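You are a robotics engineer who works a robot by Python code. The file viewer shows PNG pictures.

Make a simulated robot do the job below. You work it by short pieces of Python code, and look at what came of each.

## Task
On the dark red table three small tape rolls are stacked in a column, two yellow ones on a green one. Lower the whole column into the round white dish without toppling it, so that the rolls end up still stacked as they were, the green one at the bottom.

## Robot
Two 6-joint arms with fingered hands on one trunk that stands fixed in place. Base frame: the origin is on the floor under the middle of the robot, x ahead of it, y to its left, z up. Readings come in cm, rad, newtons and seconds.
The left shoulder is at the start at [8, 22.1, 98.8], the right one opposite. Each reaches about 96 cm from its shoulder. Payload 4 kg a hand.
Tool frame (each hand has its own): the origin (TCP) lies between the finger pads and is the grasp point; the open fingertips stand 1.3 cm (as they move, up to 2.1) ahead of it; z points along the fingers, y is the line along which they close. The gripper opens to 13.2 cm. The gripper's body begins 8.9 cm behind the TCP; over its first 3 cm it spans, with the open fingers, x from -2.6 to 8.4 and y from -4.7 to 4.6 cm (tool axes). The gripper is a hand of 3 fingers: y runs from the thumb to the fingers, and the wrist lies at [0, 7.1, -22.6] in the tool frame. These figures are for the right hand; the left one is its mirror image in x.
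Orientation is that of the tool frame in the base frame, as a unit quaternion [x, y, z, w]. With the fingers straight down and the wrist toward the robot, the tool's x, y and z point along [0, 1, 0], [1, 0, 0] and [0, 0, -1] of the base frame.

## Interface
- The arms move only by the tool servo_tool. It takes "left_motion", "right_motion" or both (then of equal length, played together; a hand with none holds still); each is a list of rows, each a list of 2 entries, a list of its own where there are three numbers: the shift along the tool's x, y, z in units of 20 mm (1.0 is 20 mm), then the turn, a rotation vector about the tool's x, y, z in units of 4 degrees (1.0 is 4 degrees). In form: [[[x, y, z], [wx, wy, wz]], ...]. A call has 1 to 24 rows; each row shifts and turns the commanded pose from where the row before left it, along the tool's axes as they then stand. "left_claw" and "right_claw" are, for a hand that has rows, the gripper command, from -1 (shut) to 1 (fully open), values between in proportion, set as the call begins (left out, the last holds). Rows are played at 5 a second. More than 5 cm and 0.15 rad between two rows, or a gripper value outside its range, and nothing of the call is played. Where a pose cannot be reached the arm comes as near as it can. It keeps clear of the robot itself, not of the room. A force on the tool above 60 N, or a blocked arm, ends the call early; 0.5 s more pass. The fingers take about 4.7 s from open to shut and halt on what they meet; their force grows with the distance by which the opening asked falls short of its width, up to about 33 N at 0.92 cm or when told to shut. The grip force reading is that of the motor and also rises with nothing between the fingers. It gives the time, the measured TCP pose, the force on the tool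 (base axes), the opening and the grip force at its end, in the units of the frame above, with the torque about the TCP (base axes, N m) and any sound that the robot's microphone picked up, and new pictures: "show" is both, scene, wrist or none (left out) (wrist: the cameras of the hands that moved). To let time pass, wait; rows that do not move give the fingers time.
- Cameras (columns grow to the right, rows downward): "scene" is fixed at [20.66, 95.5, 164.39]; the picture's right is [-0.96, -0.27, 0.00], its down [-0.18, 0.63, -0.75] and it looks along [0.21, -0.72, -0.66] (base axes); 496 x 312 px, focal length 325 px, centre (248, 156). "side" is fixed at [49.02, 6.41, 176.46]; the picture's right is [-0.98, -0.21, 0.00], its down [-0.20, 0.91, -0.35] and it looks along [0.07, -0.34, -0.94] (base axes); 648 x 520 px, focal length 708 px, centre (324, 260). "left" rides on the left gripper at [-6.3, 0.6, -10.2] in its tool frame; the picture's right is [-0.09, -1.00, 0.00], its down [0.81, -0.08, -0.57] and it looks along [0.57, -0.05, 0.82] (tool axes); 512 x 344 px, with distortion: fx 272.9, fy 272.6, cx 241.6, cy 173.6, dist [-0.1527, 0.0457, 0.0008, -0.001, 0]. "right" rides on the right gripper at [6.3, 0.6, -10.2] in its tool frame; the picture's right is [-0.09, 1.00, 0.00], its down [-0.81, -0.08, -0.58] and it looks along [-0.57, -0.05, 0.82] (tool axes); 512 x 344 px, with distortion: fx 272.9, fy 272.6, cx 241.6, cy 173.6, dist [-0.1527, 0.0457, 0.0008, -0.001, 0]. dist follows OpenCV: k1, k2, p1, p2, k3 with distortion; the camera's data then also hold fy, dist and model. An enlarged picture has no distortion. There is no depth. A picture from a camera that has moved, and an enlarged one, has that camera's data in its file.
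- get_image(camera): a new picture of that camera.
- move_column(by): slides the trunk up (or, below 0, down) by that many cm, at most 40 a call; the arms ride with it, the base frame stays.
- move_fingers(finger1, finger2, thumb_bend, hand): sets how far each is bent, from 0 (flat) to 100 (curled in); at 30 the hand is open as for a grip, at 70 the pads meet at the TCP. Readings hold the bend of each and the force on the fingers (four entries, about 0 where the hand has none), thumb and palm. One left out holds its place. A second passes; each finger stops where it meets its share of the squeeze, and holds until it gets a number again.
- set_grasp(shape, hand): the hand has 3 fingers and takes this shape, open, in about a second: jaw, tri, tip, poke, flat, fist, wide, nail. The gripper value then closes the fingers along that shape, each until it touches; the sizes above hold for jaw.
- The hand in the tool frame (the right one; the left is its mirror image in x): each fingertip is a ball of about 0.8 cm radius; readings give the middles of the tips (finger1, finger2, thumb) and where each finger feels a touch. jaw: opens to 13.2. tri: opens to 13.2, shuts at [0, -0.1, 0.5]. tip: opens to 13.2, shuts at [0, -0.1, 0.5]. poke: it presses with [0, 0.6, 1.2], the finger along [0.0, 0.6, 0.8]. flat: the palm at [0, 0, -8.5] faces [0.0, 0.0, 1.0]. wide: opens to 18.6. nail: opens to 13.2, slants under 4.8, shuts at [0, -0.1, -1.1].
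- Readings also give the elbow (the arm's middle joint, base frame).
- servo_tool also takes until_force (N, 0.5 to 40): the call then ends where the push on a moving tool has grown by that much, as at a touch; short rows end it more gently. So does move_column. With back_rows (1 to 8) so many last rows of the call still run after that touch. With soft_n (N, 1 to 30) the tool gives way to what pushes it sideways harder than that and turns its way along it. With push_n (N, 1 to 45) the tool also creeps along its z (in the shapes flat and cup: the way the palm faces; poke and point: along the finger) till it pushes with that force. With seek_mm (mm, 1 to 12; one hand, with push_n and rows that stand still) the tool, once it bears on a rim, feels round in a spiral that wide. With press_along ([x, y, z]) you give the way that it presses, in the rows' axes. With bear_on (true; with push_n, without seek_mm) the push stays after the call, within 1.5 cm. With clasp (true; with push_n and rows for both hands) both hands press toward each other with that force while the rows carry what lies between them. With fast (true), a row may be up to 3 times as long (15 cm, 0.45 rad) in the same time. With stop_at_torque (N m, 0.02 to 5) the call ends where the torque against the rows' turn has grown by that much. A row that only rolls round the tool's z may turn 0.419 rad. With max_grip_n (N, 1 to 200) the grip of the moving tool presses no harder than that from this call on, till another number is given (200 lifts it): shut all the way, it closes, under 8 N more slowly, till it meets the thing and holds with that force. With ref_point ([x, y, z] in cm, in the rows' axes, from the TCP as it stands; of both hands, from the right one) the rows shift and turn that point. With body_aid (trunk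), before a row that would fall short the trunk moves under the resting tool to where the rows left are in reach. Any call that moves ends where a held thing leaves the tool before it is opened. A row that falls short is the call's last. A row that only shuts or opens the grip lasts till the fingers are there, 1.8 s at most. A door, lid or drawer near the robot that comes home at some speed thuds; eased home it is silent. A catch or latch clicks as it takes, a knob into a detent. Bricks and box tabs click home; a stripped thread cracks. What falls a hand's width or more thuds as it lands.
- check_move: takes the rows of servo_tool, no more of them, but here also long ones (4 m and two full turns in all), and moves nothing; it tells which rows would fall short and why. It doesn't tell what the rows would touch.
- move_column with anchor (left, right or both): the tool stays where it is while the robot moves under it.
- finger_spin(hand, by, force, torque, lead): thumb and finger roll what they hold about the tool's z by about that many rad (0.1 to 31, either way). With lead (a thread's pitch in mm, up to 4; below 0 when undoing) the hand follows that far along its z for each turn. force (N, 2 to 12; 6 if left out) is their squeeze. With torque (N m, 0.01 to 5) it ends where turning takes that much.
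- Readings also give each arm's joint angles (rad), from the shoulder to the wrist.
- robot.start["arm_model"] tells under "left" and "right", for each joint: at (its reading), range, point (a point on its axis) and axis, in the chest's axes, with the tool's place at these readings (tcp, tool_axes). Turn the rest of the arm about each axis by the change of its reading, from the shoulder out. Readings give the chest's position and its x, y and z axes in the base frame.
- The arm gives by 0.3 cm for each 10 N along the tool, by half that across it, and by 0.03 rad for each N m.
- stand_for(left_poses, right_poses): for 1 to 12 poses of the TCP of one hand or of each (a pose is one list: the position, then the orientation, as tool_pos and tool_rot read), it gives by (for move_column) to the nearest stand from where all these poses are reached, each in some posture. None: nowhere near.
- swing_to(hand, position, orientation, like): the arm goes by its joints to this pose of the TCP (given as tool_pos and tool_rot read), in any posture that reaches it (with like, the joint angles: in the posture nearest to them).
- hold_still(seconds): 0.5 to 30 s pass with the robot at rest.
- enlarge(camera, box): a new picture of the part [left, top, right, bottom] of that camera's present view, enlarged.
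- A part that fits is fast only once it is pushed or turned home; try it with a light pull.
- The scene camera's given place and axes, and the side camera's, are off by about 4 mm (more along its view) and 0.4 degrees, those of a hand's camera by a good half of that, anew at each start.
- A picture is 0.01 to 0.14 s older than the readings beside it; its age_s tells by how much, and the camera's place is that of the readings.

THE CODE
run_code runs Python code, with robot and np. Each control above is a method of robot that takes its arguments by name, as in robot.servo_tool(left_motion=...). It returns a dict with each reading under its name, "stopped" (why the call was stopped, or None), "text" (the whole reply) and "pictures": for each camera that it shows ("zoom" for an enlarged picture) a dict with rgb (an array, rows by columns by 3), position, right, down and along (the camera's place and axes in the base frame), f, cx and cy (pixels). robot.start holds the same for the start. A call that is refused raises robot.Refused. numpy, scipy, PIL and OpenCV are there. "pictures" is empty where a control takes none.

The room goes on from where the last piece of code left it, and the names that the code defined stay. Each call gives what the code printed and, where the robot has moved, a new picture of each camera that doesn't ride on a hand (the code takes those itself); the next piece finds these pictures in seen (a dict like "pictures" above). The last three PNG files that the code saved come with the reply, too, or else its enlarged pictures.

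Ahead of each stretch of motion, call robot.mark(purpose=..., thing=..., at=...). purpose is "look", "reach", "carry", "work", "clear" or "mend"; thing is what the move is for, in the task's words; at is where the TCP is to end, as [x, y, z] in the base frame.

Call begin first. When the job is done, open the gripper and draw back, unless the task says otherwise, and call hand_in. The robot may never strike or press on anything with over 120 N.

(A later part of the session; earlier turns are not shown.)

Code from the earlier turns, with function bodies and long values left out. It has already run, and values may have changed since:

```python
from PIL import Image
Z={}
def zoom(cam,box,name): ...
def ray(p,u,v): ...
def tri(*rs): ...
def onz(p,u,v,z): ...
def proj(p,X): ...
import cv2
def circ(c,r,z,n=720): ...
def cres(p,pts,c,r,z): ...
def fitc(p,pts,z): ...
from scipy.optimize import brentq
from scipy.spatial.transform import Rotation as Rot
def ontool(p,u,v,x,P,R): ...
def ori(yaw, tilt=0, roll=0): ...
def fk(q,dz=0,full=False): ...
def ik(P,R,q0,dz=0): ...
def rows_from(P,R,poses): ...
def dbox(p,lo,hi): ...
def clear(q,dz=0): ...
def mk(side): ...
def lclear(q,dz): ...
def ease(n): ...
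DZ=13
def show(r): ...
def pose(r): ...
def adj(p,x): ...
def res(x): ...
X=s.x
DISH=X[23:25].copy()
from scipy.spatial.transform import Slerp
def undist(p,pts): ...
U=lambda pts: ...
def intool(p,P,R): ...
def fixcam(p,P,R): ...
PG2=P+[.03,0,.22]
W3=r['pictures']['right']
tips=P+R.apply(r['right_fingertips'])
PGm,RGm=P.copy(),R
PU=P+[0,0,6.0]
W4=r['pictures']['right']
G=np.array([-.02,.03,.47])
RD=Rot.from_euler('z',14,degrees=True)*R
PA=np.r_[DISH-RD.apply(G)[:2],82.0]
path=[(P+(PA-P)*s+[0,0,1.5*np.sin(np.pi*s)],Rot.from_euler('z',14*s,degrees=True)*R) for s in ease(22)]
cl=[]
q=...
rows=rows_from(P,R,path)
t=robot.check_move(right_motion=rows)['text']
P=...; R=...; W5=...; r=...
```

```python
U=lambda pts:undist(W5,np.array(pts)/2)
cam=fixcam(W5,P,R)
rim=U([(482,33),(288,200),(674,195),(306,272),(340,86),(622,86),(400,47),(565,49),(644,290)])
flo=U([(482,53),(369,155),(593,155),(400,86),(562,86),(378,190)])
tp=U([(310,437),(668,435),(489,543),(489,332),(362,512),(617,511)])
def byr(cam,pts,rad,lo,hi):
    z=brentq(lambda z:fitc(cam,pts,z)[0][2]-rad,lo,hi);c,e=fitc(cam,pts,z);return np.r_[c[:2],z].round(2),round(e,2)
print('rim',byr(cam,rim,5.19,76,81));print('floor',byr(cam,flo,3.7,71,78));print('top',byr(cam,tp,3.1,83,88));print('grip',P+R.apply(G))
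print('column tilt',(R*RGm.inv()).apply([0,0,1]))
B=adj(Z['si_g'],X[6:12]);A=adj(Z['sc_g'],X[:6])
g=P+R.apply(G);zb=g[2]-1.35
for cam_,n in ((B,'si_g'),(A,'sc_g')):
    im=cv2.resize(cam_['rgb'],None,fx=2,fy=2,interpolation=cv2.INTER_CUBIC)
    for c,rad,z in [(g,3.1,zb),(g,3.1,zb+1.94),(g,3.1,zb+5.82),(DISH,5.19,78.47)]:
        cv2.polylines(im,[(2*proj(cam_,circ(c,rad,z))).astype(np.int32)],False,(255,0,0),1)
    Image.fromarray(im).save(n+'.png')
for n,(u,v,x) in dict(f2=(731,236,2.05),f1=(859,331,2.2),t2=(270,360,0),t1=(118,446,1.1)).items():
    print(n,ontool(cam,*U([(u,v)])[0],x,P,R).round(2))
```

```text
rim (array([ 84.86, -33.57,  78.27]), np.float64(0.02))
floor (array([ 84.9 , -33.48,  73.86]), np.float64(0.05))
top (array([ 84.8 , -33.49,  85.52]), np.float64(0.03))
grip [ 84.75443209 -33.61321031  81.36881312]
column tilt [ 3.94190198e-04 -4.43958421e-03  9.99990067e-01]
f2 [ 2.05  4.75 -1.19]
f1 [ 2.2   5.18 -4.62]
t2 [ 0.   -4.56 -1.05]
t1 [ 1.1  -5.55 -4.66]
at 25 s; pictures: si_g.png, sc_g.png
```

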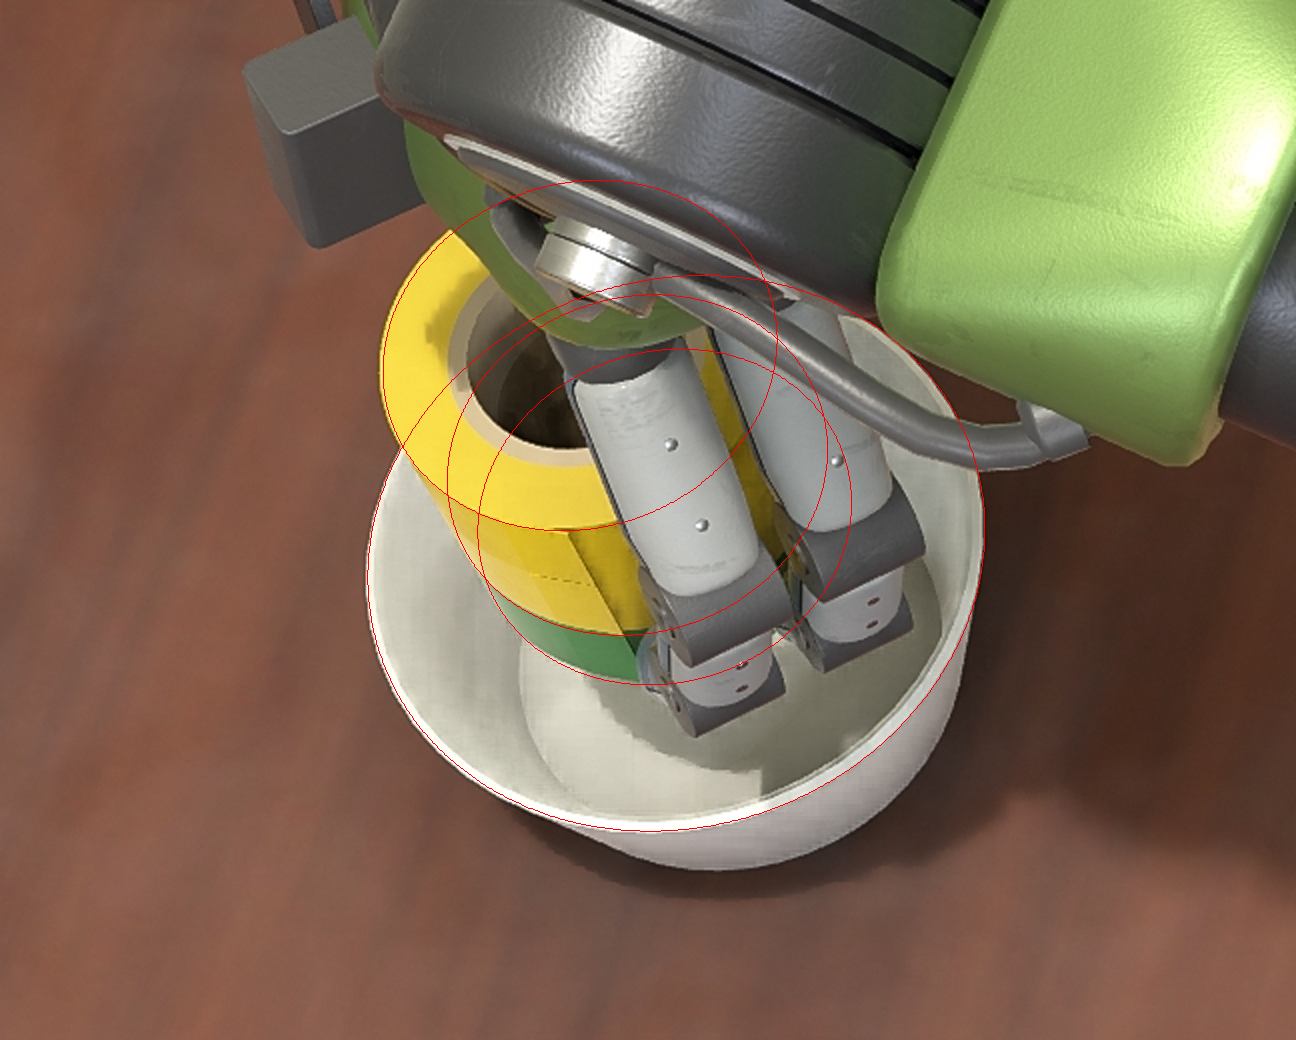

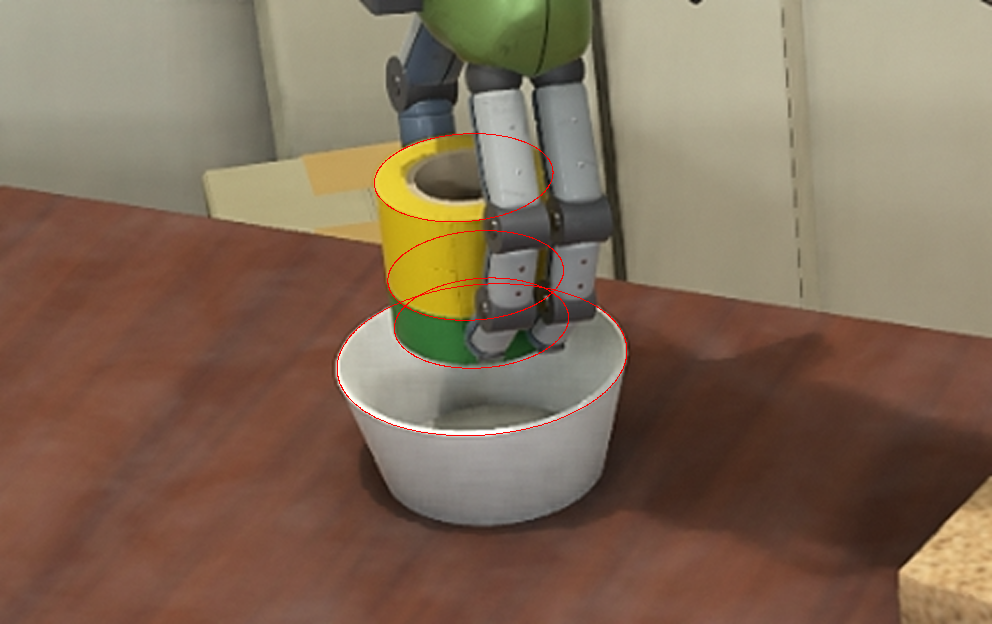

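```python
PB=P+[.15,-.10,78.55-g[2]]
RB=Rot.from_rotvec([-.003,0,0])*R
rows=rows_from(P,R,[(P+(PB-P)*[min(1,2*s),min(1,2*s),s],RB) for s in ease(9)])
print(robot.check_move(right_motion=rows)['text'])
robot.mark(purpose='carry',thing='column of tape rolls into the round white dish',at=PB.tolist())
r=robot.servo_tool(right_motion=rows,until_force=3,show='wrist');show(r)
W6=r['pictures']['right'];Image.fromarray(W6['rgb']).resize((1024,688),Image.BICUBIC).save('w.png')
zoom('scene',[170,78,220,114],'sc_g')
Image.fromarray(Z['sc_g']['rgb']).resize((992,624),Image.BICUBIC).save('sc_g.png')
zoom('side',[100,155,200,255],'si_g')
P,R=pose(r);print(PB,P+R.apply(r['right_fingertips']),(R*RGm.inv()).apply([0,0,1]))
```

```text
every row is in reach
right fingertips at the last pose, as now bent (base frame): [[81.7, -32.4, 78.3], [83.2, -30.6, 78.6], [87.7, -36.5, 78.6]]
stopped None
time_s 26.8
right_tool_pos [85.04, -34.0, 79.01]
right_tool_rot [-0.39, 0.918, 0.026, 0.073]
right_ft_force [-0.1, -0.4, -0.6]
right_moment [-0.01, -0.02, 0.02]
right_grip_width 5.51
right_gripper_force 7.3
right_bend [53.0, 53.0, 53.0]
right_finger forces [3.5, 3.4, 0.1, 0.0, 6.6, 0.1]
right_fingertips [[1.19, 3.49, 0.49], [-1.32, 3.55, 0.49], [0.0, -3.63, 0.42]]
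right_joint angles [0.134, 1.119, 0.0, 0.641, 2.812, 1.112, 0.737]
right_elbow [43.21, -26.89, 98.67]
chest position [0.36, 0.03, 111.73]
left_ft_force [-0.8, 0.2, 0.0]
right_touch: [[1.02, 2.82, 0.51], [-0.99, 3.02, 0.51], [0.02, -2.99, 0.45]]
sc_g {'position': array([ 20.66,  95.5 , 164.39]), 'right': array([-0.9615, -0.2747,  0.    ]), 'down': array([-0.1811,  0.634 , -0.7518]), 'along': array([ 0.2065, -0.7229, -0.6594]), 'f': 2820.4, 'cx': 707.3, 'cy': 676.0, 'age_s': 0.09} (312, 496, 3)
si_g {'position': array([ 49.02,   6.41, 176.46]), 'right': array([-0.9773, -0.2117,  0.    ]), 'down': array([-0.1981,  0.9148, -0.3519]), 'along': array([ 0.0745, -0.3439, -0.936 ]), 'f': 3679.7, 'cx': 1228.8, 'cy': 546.0, 'age_s': 0.111} (520, 648, 3)
[ 84.86       -33.8         79.01118688] [[ 81.76991429 -32.37111274  78.31031025]
 [ 83.44712094 -30.54317903  78.69675073]
 [ 87.69857488 -36.47783746  78.62842287]] [-0.00194441  0.00106373  0.99999754]
at 27 s; pictures: scene, side, w.png, sc_g.png, si_g.png
```

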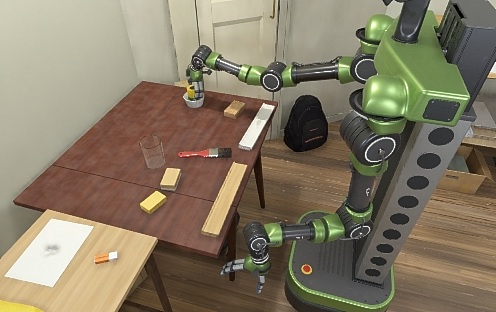

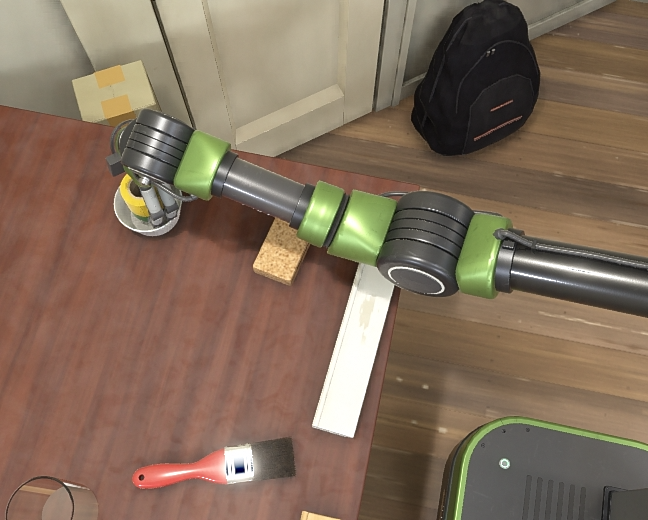

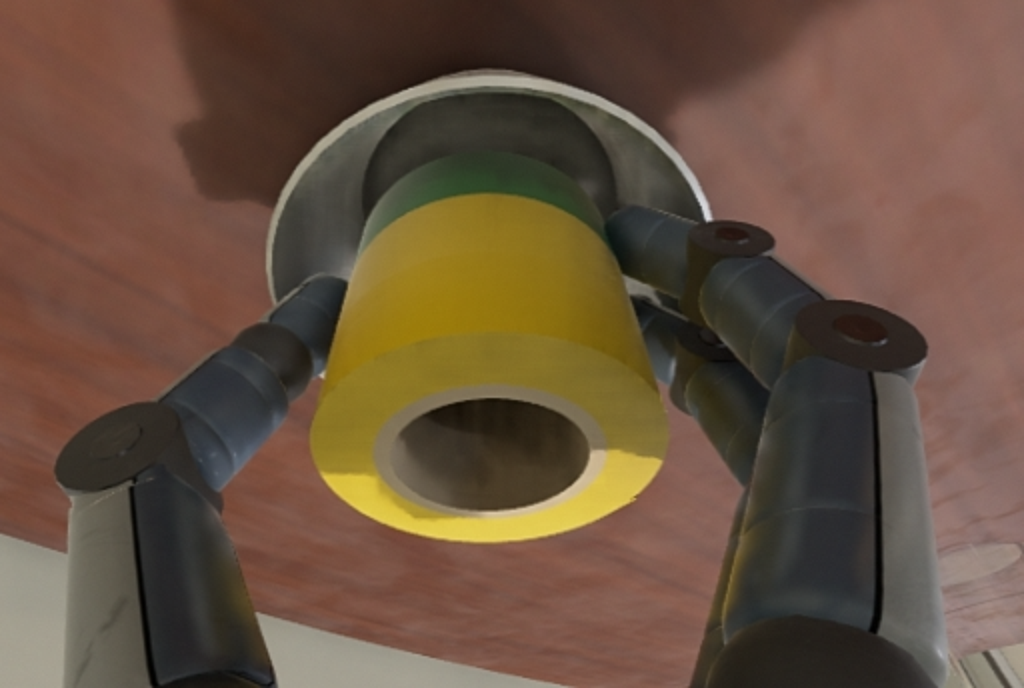

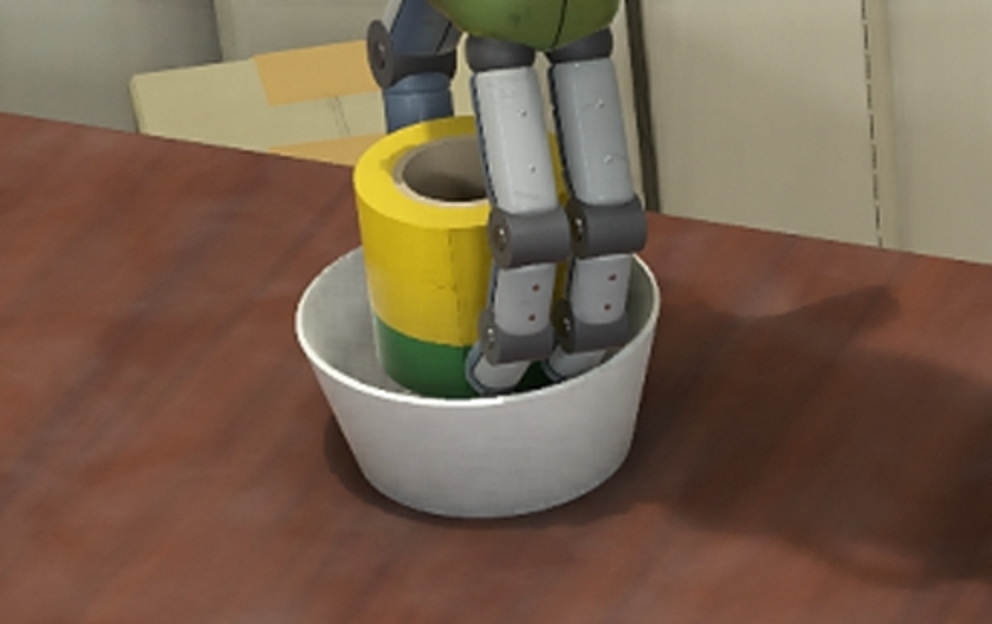

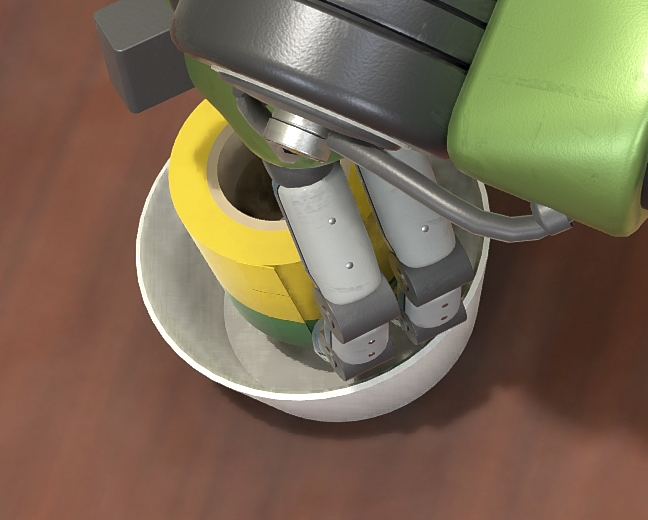

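```python
cam=fixcam(W6,P,R)
rim=U([(490,74),(265,255),(273,303),(312,147),(395,91),(590,93),(668,146),(712,220)])
flo=U([(362,195),(618,195),(398,122),(582,122),(445,98),(535,98)])
print('rim',byr(cam,rim,5.19,76,80));print('floor',byr(cam,flo,3.7,71,78));print('top',byr(cam,tp,3.1,80,85));print('grip',P+R.apply(G))
zoom('right',[115,110,215,200],'w_t');zoom('right',[285,80,385,180],'w_f');zoom('side',[140,205,185,240],'si_g')
for n in ['w_t','w_f']:
    Image.fromarray((255*(Z[n]['rgb']/255.)**.6).astype(np.uint8)).save(n+'.png')
```

```text
rim (array([ 85.13, -33.68,  78.22]), np.float64(0.03))
floor (array([ 85.14, -33.62,  74.3 ]), np.float64(0.04))
top (array([ 85.14, -33.77,  82.69]), np.float64(0.02))
grip [ 85.08554814 -33.91576892  78.54844774]
w_t {'position': array([ 79.04, -39.28,  88.17]), 'right': array([-0.6537,  0.7568,  0.0051]), 'down': array([0.5479, 0.4685, 0.6931]), 'along': array([ 0.5221,  0.4557, -0.7209]), 'f': 1006.9, 'cx': 548.3, 'cy': 244.9, 'age_s': 0.109} (346, 512, 3)
w_f {'position': array([ 79.04, -39.28,  88.17]), 'right': array([-0.6537,  0.7568,  0.0051]), 'down': array([0.5479, 0.4685, 0.6931]), 'along': array([ 0.5221,  0.4557, -0.7209]), 'f': 885.0, 'cx': -62.6, 'cy': 323.9, 'age_s': 0.109} (346, 512, 3)
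si_g {'position': array([ 49.02,   6.41, 176.46]), 'right': array([-0.9773, -0.2117,  0.    ]), 'down': array([-0.1981,  0.9148, -0.3519]), 'along': array([ 0.0745, -0.3439, -0.936 ]), 'f': 10190.0, 'cx': 2649.6, 'cy': 800.0, 'age_s': 0.111} (520, 648, 3)
at 27 s; pictures: si_g.png, w_t.png, w_f.png
```

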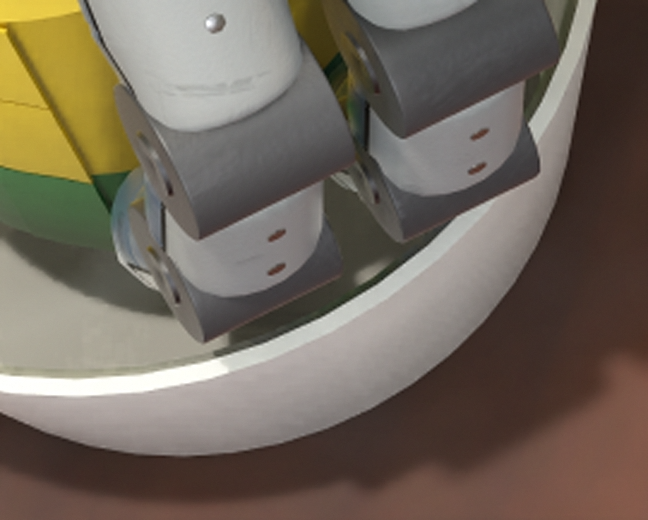

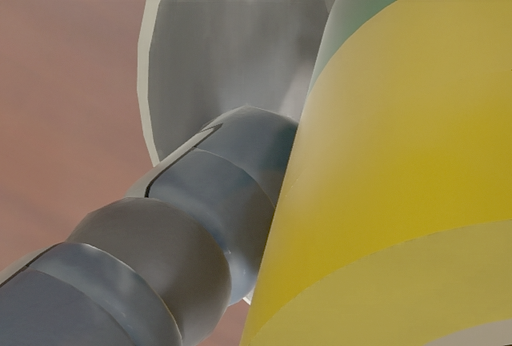

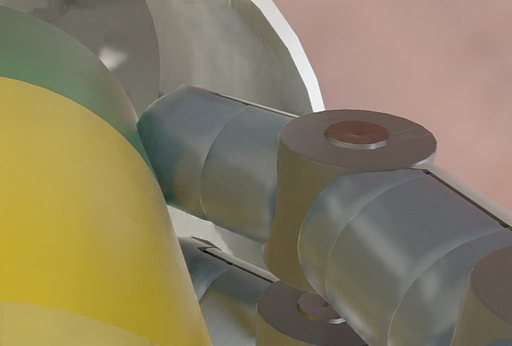

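```python
robot.mark(purpose='clear',thing='column of tape rolls in the round white dish',at=P.tolist())
r=robot.servo_tool(right_motion=[[[0,0,0],[0,0,0]]]*4,right_claw=-0.045,max_grip_n=9,show='wrist');print(r['text'])
W7=r['pictures']['right'];Image.fromarray(W7['rgb']).resize((1024,688),Image.BICUBIC).save('w.png')
zoom('scene',[170,78,220,114],'sc_g')
zoom('side',[100,155,200,255],'si_g')
P,R=pose(r)
```

```text
time_s: 29.5
left_tool_pos: [38.38, 40.07, 52.71]
left_tool_rot: [0.685, 0.685, 0.224, 0.104]
left_ft_force: [0.3, -0.9, 0.4]
left_mean force: [-0.15, -0.11, -0.14]
left_moment: [0.0, 0.01, 0.03]
left_grip_width: 13.2
left_gripper_force: 0.1
left_shape: jaw
left_bend: [30.0, 30.0, 30.0]
left_finger forces: [0.1, 0.0, 0.1, 0.0, 0.1, 0.1]
left_fingertips: [[-1.21, 7.39, 0.54], [1.22, 7.42, 0.46], [-0.03, -7.52, 0.43]]
left_joint angles: [0.49, -0.222, 0.0, 1.944, -0.253, -1.848, -0.487]
left_elbow: [4.0, 19.72, 74.19]
right_tool_pos: [84.94, -33.91, 79.17]
right_tool_rot: [-0.39, 0.918, 0.026, 0.073]
right_ft_force: [-0.4, -0.3, 4.0]
right_mean force: [-0.4, 0.59, 1.5]
right_moment: [0.08, 0.11, 0.04]
right_grip_width: 6.06
right_gripper_force: 0.1
right_shape: jaw
right_bend: [52.0, 51.0, 51.0]
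right_finger forces: [6.7, 0.8, 0.0, 0.0, 7.4, 0.0]
right_fingertips: [[1.2, 3.82, 0.44], [-1.15, 3.95, 0.49], [0.03, -3.88, 0.37]]
right_touch: [[1.29, 4.83, 0.46], [-1.64, 4.62, 0.91], [0.24, -4.7, 0.63]]
right_joint angles: [0.134, 1.124, 0.0, 0.634, 2.813, 1.11, 0.737]
right_elbow: [43.2, -26.66, 99.08]
right joints allow a turn about the tool's z of: [0.175, 0.0]
trunk travel left (down, up): [-37.0, 47.0]
chest position: [0.22, 0.0, 111.81]
chest axes: [[1.0, 0.0, -0.0022], [0.0, 1.0, -0.0002], [0.0022, 0.0002, 1.0]]
sc_g {'position': array([ 20.66,  95.5 , 164.39]), 'right': array([-0.9615, -0.2747,  0.    ]), 'down': array([-0.1811,  0.634 , -0.7518]), 'along': array([ 0.2065, -0.7229, -0.6594]), 'f': 2820.4, 'cx': 707.3, 'cy': 676.0, 'age_s': 0.093} (312, 496, 3)
si_g {'position': array([ 49.02,   6.41, 176.46]), 'right': array([-0.9773, -0.2117,  0.    ]), 'down': array([-0.1981,  0.9148, -0.3519]), 'along': array([ 0.0745, -0.3439, -0.936 ]), 'f': 3679.7, 'cx': 1228.8, 'cy': 546.0, 'age_s': 0.114} (520, 648, 3)
at 30 s; pictures: scene, side, w.png, sc_g.png, si_g.png
```

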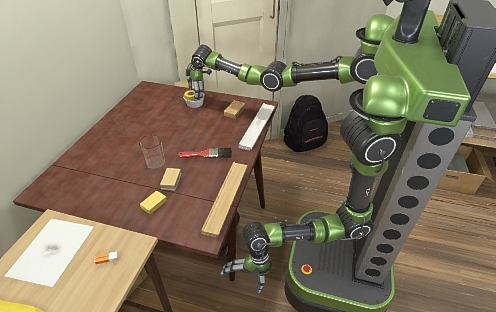

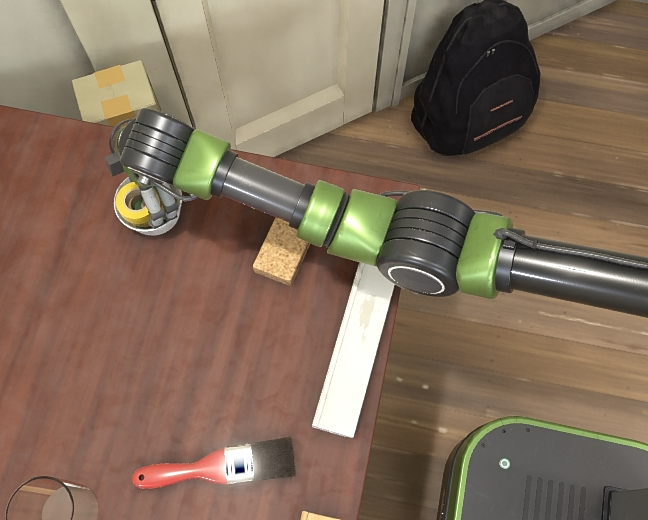

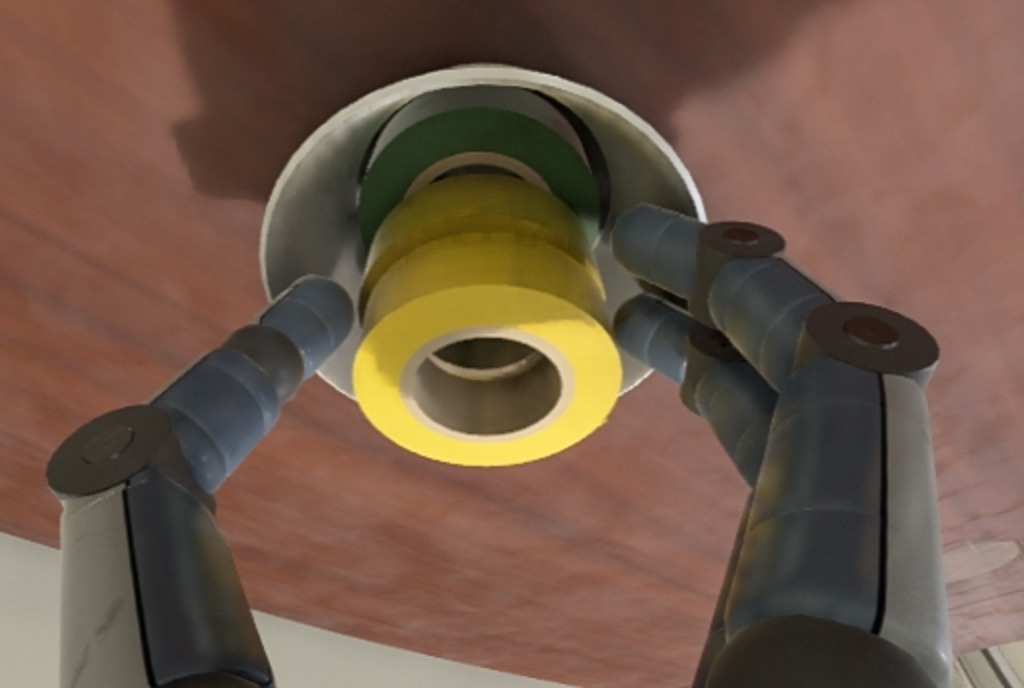

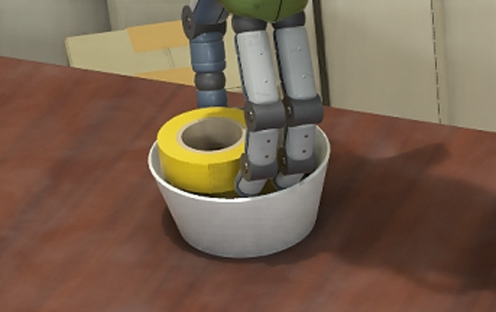

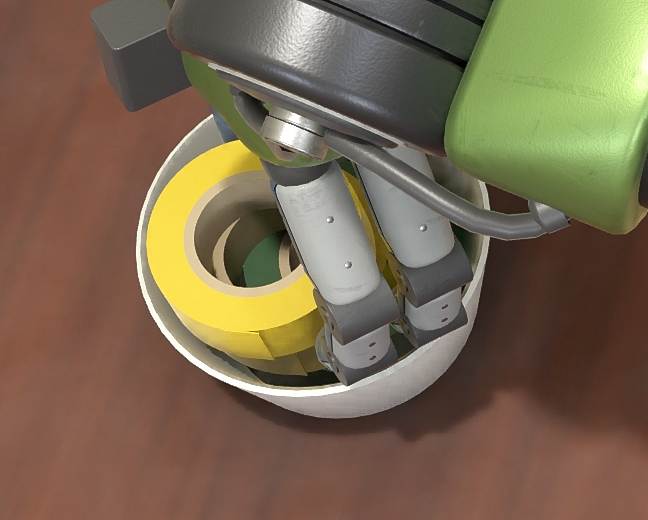

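```python
zoom('right',[125,25,360,240],'w7');zoom('side',[112,168,186,240],'si7');zoom('scene',[176,86,212,111],'sc7')
for n in ['w7','si7','sc7']:
    im=cv2.resize(Z[n]['rgb'],None,fx=2,fy=2,interpolation=cv2.INTER_CUBIC)
    Image.fromarray((255*(im/255.)**.7).astype(np.uint8)).save(n+'.png')
```

```text
w7 {'position': array([ 78.97, -39.18,  88.32]), 'right': array([-0.6525,  0.7577,  0.0049]), 'down': array([0.5492, 0.4684, 0.6922]), 'along': array([ 0.5222,  0.4544, -0.7218]), 'f': 410.5, 'cx': 253.9, 'cy': 241.7, 'age_s': 0.112} (346, 512, 3)
si7 {'position': array([ 49.02,   6.41, 176.46]), 'right': array([-0.9773, -0.2117,  0.    ]), 'down': array([-0.1981,  0.9148, -0.3519]), 'along': array([ 0.0745, -0.3439, -0.936 ]), 'f': 5110.7, 'cx': 1587.9, 'cy': 664.4, 'age_s': 0.114} (520, 648, 3)
sc7 {'position': array([ 20.66,  95.5 , 164.39]), 'right': array([-0.9615, -0.2747,  0.    ]), 'down': array([-0.1811,  0.634 , -0.7518]), 'along': array([ 0.2065, -0.7229, -0.6594]), 'f': 4061.4, 'cx': 921.9, 'cy': 873.6, 'age_s': 0.093} (312, 496, 3)
at 30 s; pictures: w7.png, si7.png, sc7.png
```

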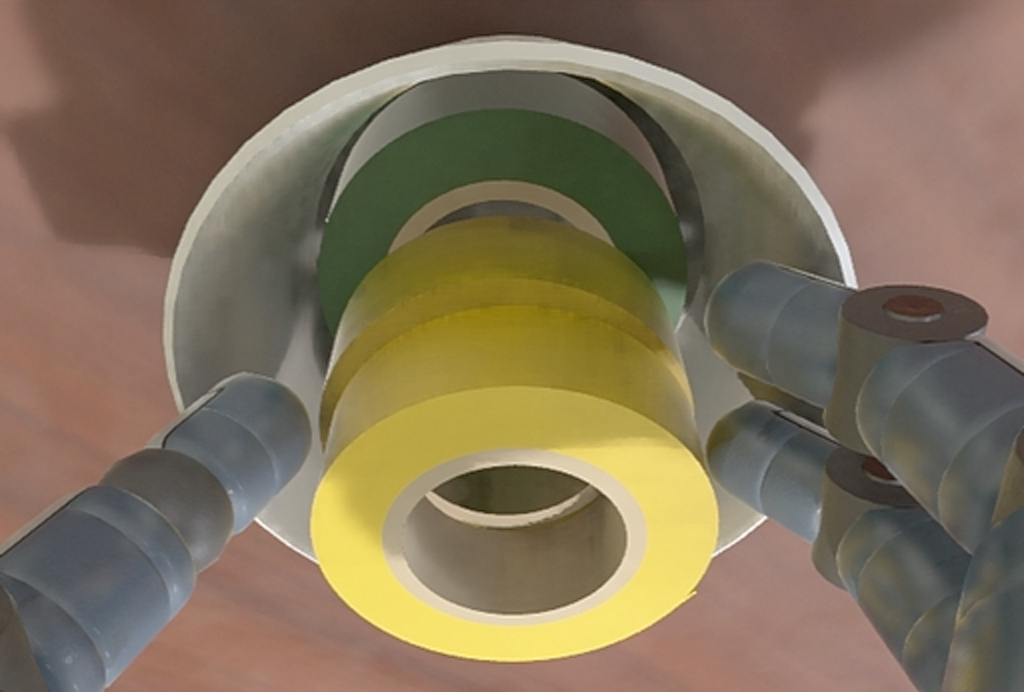

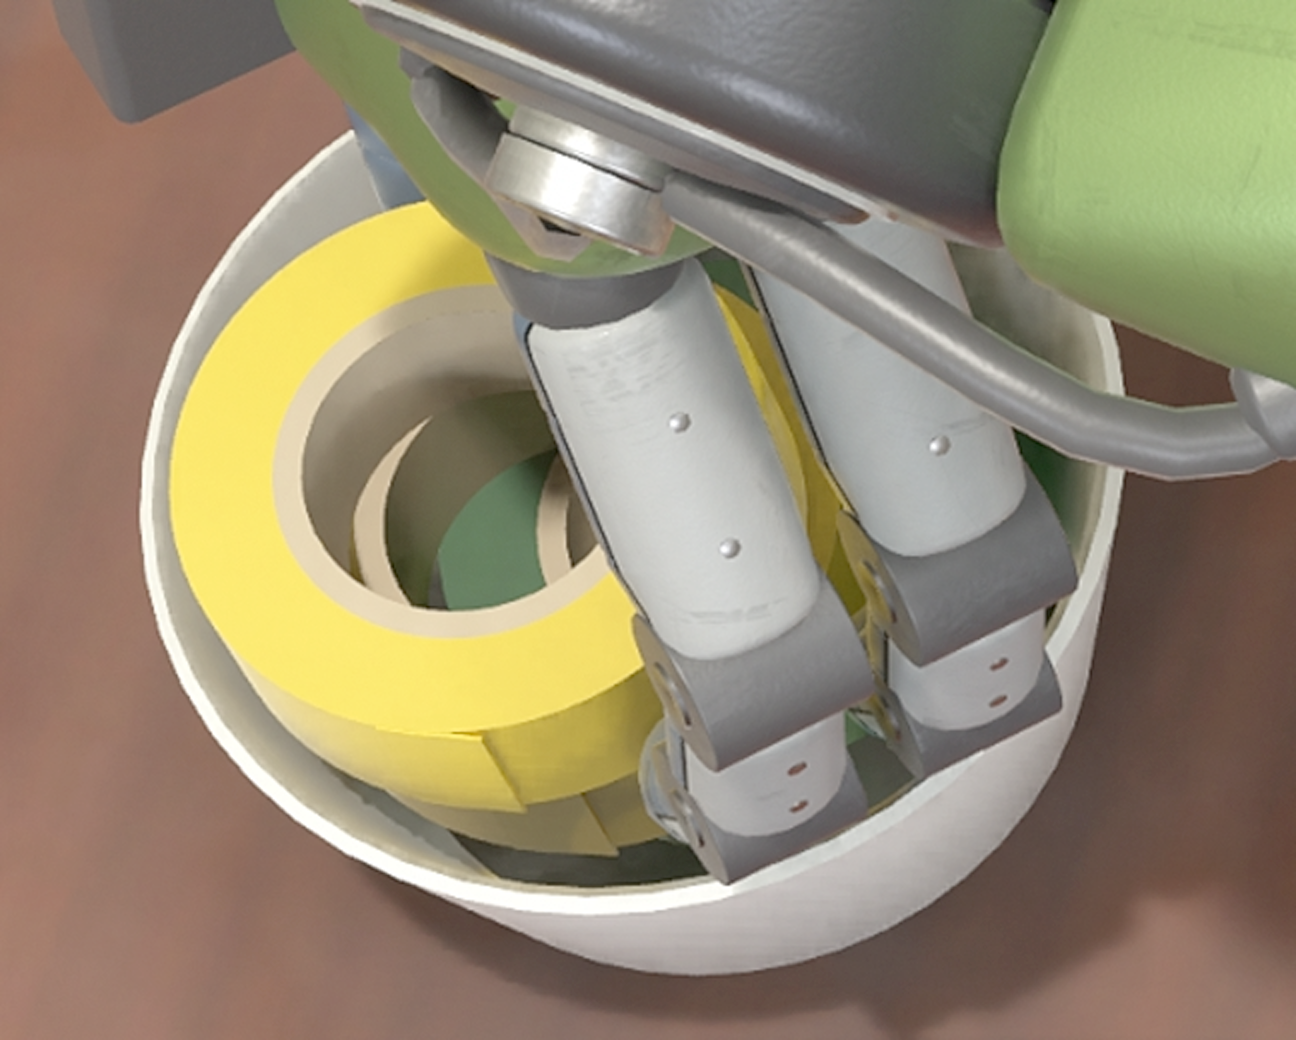

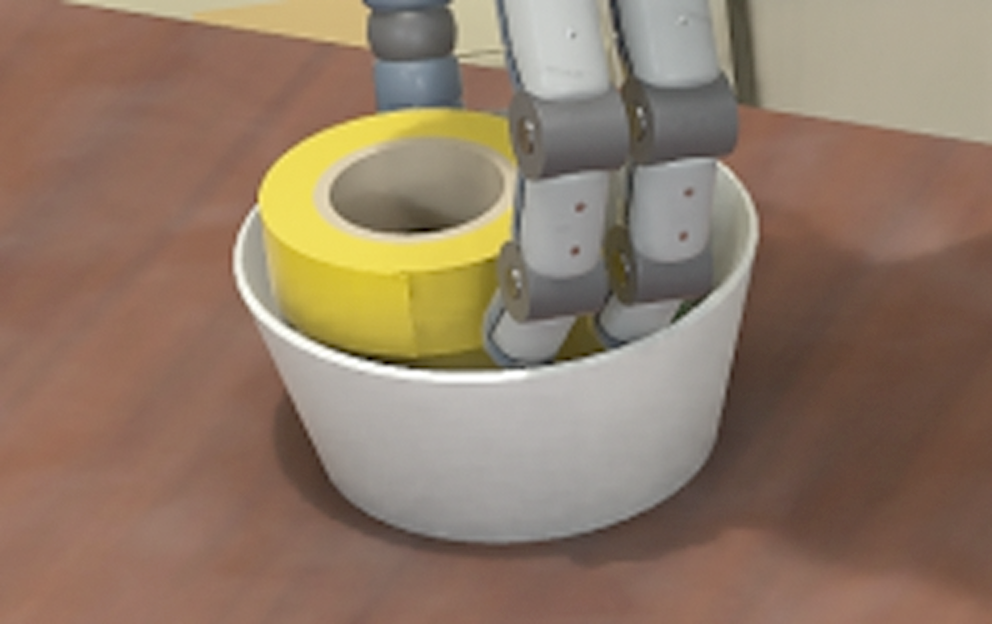

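```python
cam=fixcam(Z['w7'],P,R);H=lambda a:np.array(a)/2
d7=dict(rim=(H([(163,330),(179,412),(205,194),(310,85),(510,40),(700,85),(832,214),(858,285),(315,561),(720,552)]),5.19,76,80),
 green=(H([(503,108),(318,272),(687,272),(390,145),(620,147),(340,195),(668,200)]),3.1,73,79),
 y1bot=(H([(505,215),(390,256),(615,248),(345,312),(665,308)]),3.1,73,80),
 y1top=(H([(505,277),(400,305),(620,310),(335,372)]),3.1,73,81),
 y2top=(H([(514,386),(310,524),(719,520),(515,661),(370,617),(660,618),(380,420),(650,420)]),3.1,77,83))
ex=R.apply([1,0,0]);ex[2]=0;ex/=np.linalg.norm(ex);ey=np.cross([0,0,-1],ex);print(ex,ey)
C={}
for k,a in d7.items():
    C[k],e=byr(cam,*a);print(k,C[k],e,'rel dish',((C[k]-C['rim'])@ex).round(2),((C[k]-C['rim'])@ey).round(2))
for k,z in dict(green=76.1,y1bot=76.1,y1top=78.04,y2top=79.98).items():
    c,e=fitc(cam,d7[k][0],z);v=np.r_[c[:2],0]-C['rim'];print(k,c.round(2),(v@ex).round(2),(v@ey).round(2))
B=adj(Z['si7'],X[6:12]);A=adj(Z['sc7'],X[:6])
print('side rim',fitc(B,H([(139,510),(212,270),(350,131),(240,775),(560,914),(900,814),(1125,400),(1090,595)]),78.47))
print('side top',fitc(B,H([(170,480),(245,305),(420,202),(240,648),(430,733),(620,680),(806,480)]),80.15))
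print('scene top',fitc(A,H([(258,200),(420,108),(400,271),(300,142),(300,250)]),80.15))
tips=P+R.apply(r['right_fingertips']);print(tips,(tips-C['rim'])@ex,(tips-C['rim'])@ey)
```

```text
[-0.69369752 -0.72026645  0.        ] [-0.72026645  0.69369752  0.        ]
rim [ 85.01 -33.77  78.25] 0.06 rel dish 0.0 0.0
green [ 84.67 -34.22  76.03] 0.02 rel dish 0.56 -0.07
y1bot [ 85.92 -33.07  75.88] 0.02 rel dish -1.14 -0.17
y1top [ 86.14 -32.92  77.34] 0.01 rel dish -1.4 -0.22
y2top [ 86.15 -32.72  79.79] 0.06 rel dish -1.55 -0.09
green [ 84.64 -34.24   3.08] 0.6 -0.06
y1bot [ 85.8  -33.18   3.04] -0.97 -0.16
y1top [ 85.69 -33.31   2.9 ] -0.8 -0.17
y2top [ 85.99 -32.85   3.03] -1.34 -0.07
side rim (array([ 85.02506239, -33.78819027,   5.18974353]), np.float64(0.05181909467382528))
side top (array([ 85.90501198, -32.87128227,   3.19591182]), np.float64(0.15943758152755994))
scene top (array([ 86.03397434, -32.72700506,   3.09832761]), np.float64(0.027045369151934562))
[[ 81.42002846 -32.06420738  78.51513364]
 [ 82.94290656 -30.29627978  78.82686155]
 [ 87.75214005 -36.58809182  78.83549655]] [ 1.26172916 -1.06806653  0.12756124] [ 3.76904015  3.89856914 -3.92997477]
at 30 s; pictures: none, as the robot has not moved
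```

```python
robot.mark(purpose='mend',thing='yellow tape rolls, shifted on the green one',at=P.tolist())
r=robot.servo_tool(right_motion=[[[0,0,0],[0,0,0]]]*2,right_claw=5.85/6.6-1,max_grip_n=2);show(r)
P,R=pose(r)
```

```text
stopped stopped in row 2 (right hand): the held thing left the tool; the commanded pose is now the measured one
time_s 30.8
right_tool_pos [84.96, -34.04, 79.03]
right_tool_rot [-0.39, 0.918, 0.026, 0.073]
right_ft_force [0.8, -0.6, -0.3]
right_moment [-0.01, 0.03, 0.0]
right_grip_width 5.67
right_gripper_force 0.0
right_bend [53.0, 52.0, 53.0]
right_finger forces [1.1, 0.1, 0.0, 0.0, 0.4, 0.0]
right_fingertips [[1.22, 3.53, 0.53], [-1.19, 3.71, 0.54], [0.04, -3.63, 0.42]]
right_joint angles [0.134, 1.121, 0.0, 0.637, 2.812, 1.108, 0.738]
right_elbow [43.19, -26.8, 99.32]
chest position [0.38, -0.07, 111.77]
left_ft_force [0.1, -0.5, -0.3]
right_touch: [[1.34, 4.77, 0.2], -, [-0.18, -4.68, 0.62]]
at 31 s; pictures: scene, side
```

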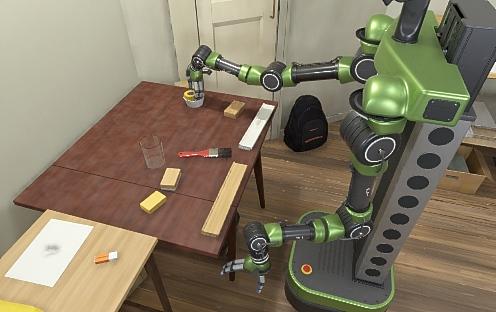

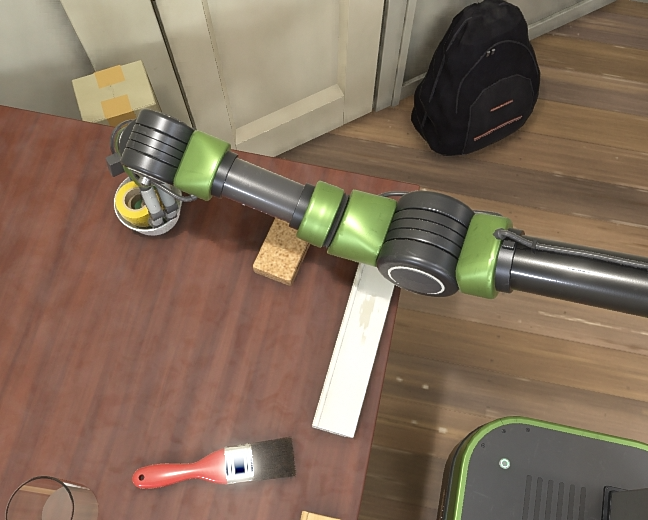

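```python
RT=ori(136,0,0)
TH=np.array([0,-5.88,.44])
HOLE=np.array([85.0,-33.77])+ex[:2]*-1.25+ey[:2]*-.1
PH=np.r_[HOLE,81.9]-RT.apply(TH)
P1_=P+[0,0,.9]
sl=Slerp([0,1],Rot.concatenate([R,RT]))
Pup=np.r_[P[:2],82.6]
path=[(P1_+[0,0,.7],R),(P1_+[0,0,1.6],R),(P1_+[0,0,2.4],R)]+[(Pup+(PH-Pup)*s+[0,0,.4*np.sin(np.pi*s)],sl(s)) for s in ease(8)]
chk=[(P1_,R)]+path+[(PH-[0,0,4.3],RT),(PH-[0,0,4.3]+ex*2.9,RT)]
t=robot.check_move(right_motion=rows_from(P,R,chk))['text'];print(t)
q=np.array(r['right_joint angles'])
for p,rr in chk[-3:]:
    q,e=ik(p,rr,q,DZ);print(q.round(2),round(e,2),round(clear(q,DZ),1))
if 'every row is in reach' in t:
    robot.mark(purpose='mend',thing='yellow tape rolls, shifted on the green one',at=PH.tolist())
    r=robot.servo_tool(right_motion=rows_from(P,R,[(P+[0,0,.4],R),(P1_,R)]));print(r['stopped'],r['right_finger forces'],r['right_ft_force'],r.get('right_touch'))
    if r['stopped'] is None and max(r['right_finger forces'])<1:
        r=robot.servo_tool(right_motion=rows_from(P1_,R,path),right_claw=10/6.6-1,max_grip_n=9,show='wrist');show(r)
    P,R=pose(r)
    Image.fromarray(robot.get_image(camera='right')['pictures']['right']['rgb']).resize((1024,688),Image.BICUBIC).save('w.png')
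    zoom('side',[105,160,195,245],'si7');zoom('scene',[170,78,220,114],'sc7')
    for n in ['si7','sc7']:
        Image.fromarray(cv2.resize(Z[n]['rgb'],None,fx=2,fy=2,interpolation=cv2.INTER_CUBIC)).save(n+'.png')
```

```text
every row is in reach
right fingertips at the last pose, as now bent (base frame): [[76.3, -29.3, 77.5], [77.9, -27.5, 77.5], [82.4, -33.5, 77.6]]
[0.03 1.09 0.   0.8  2.68 1.36 0.71] 0.0 12.3
[0.03 1.05 0.   0.74 2.67 1.28 0.76] 0.0 10.7
[0.06 0.97 0.   0.92 2.7  1.34 0.69] 0.0 8.2
None [0.1, 0.1, 0.1, 0.1, 0.1, 0.1] [-0.1, 0.2, 1.1] None
stopped None
time_s 34.4
right_tool_pos [81.82, -28.73, 82.25]
right_tool_rot [-0.391, 0.92, -0.001, -0.003]
right_ft_force [-0.7, 0.2, 0.4]
right_moment [-0.01, -0.02, -0.05]
right_grip_width 9.95
right_gripper_force 0.1
right_bend [40.0, 40.0, 40.0]
right_finger forces [0.1, 0.0, 0.1, 0.0, 0.1, 0.0]
right_fingertips [[1.24, 5.76, 0.52], [-1.24, 5.69, 0.56], [0.0, -5.86, 0.41]]
right_joint angles [0.024, 1.086, 0.0, 0.815, 2.679, 1.368, 0.71]
right_elbow [42.99, -22.82, 97.64]
chest position [0.38, -0.03, 111.77]
left_ft_force [-0.3, 0.1, 0.3]
si7 {'position': array([ 49.02,   6.41, 176.46]), 'right': array([-0.9773, -0.2117,  0.    ]), 'down': array([-0.1981,  0.9148, -0.3519]), 'along': array([ 0.0745, -0.3439, -0.936 ]), 'f': 4329.1, 'cx': 1388.5, 'cy': 611.8, 'age_s': 0.092} (520, 648, 3)
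sc7 {'position': array([ 20.66,  95.5 , 164.39]), 'right': array([-0.9615, -0.2747,  0.    ]), 'down': array([-0.1811,  0.634 , -0.7518]), 'along': array([ 0.2065, -0.7229, -0.6594]), 'f': 2820.4, 'cx': 707.3, 'cy': 676.0, 'age_s': 0.104} (312, 496, 3)
at 34 s; pictures: scene, side, w.png, si7.png, sc7.png
```

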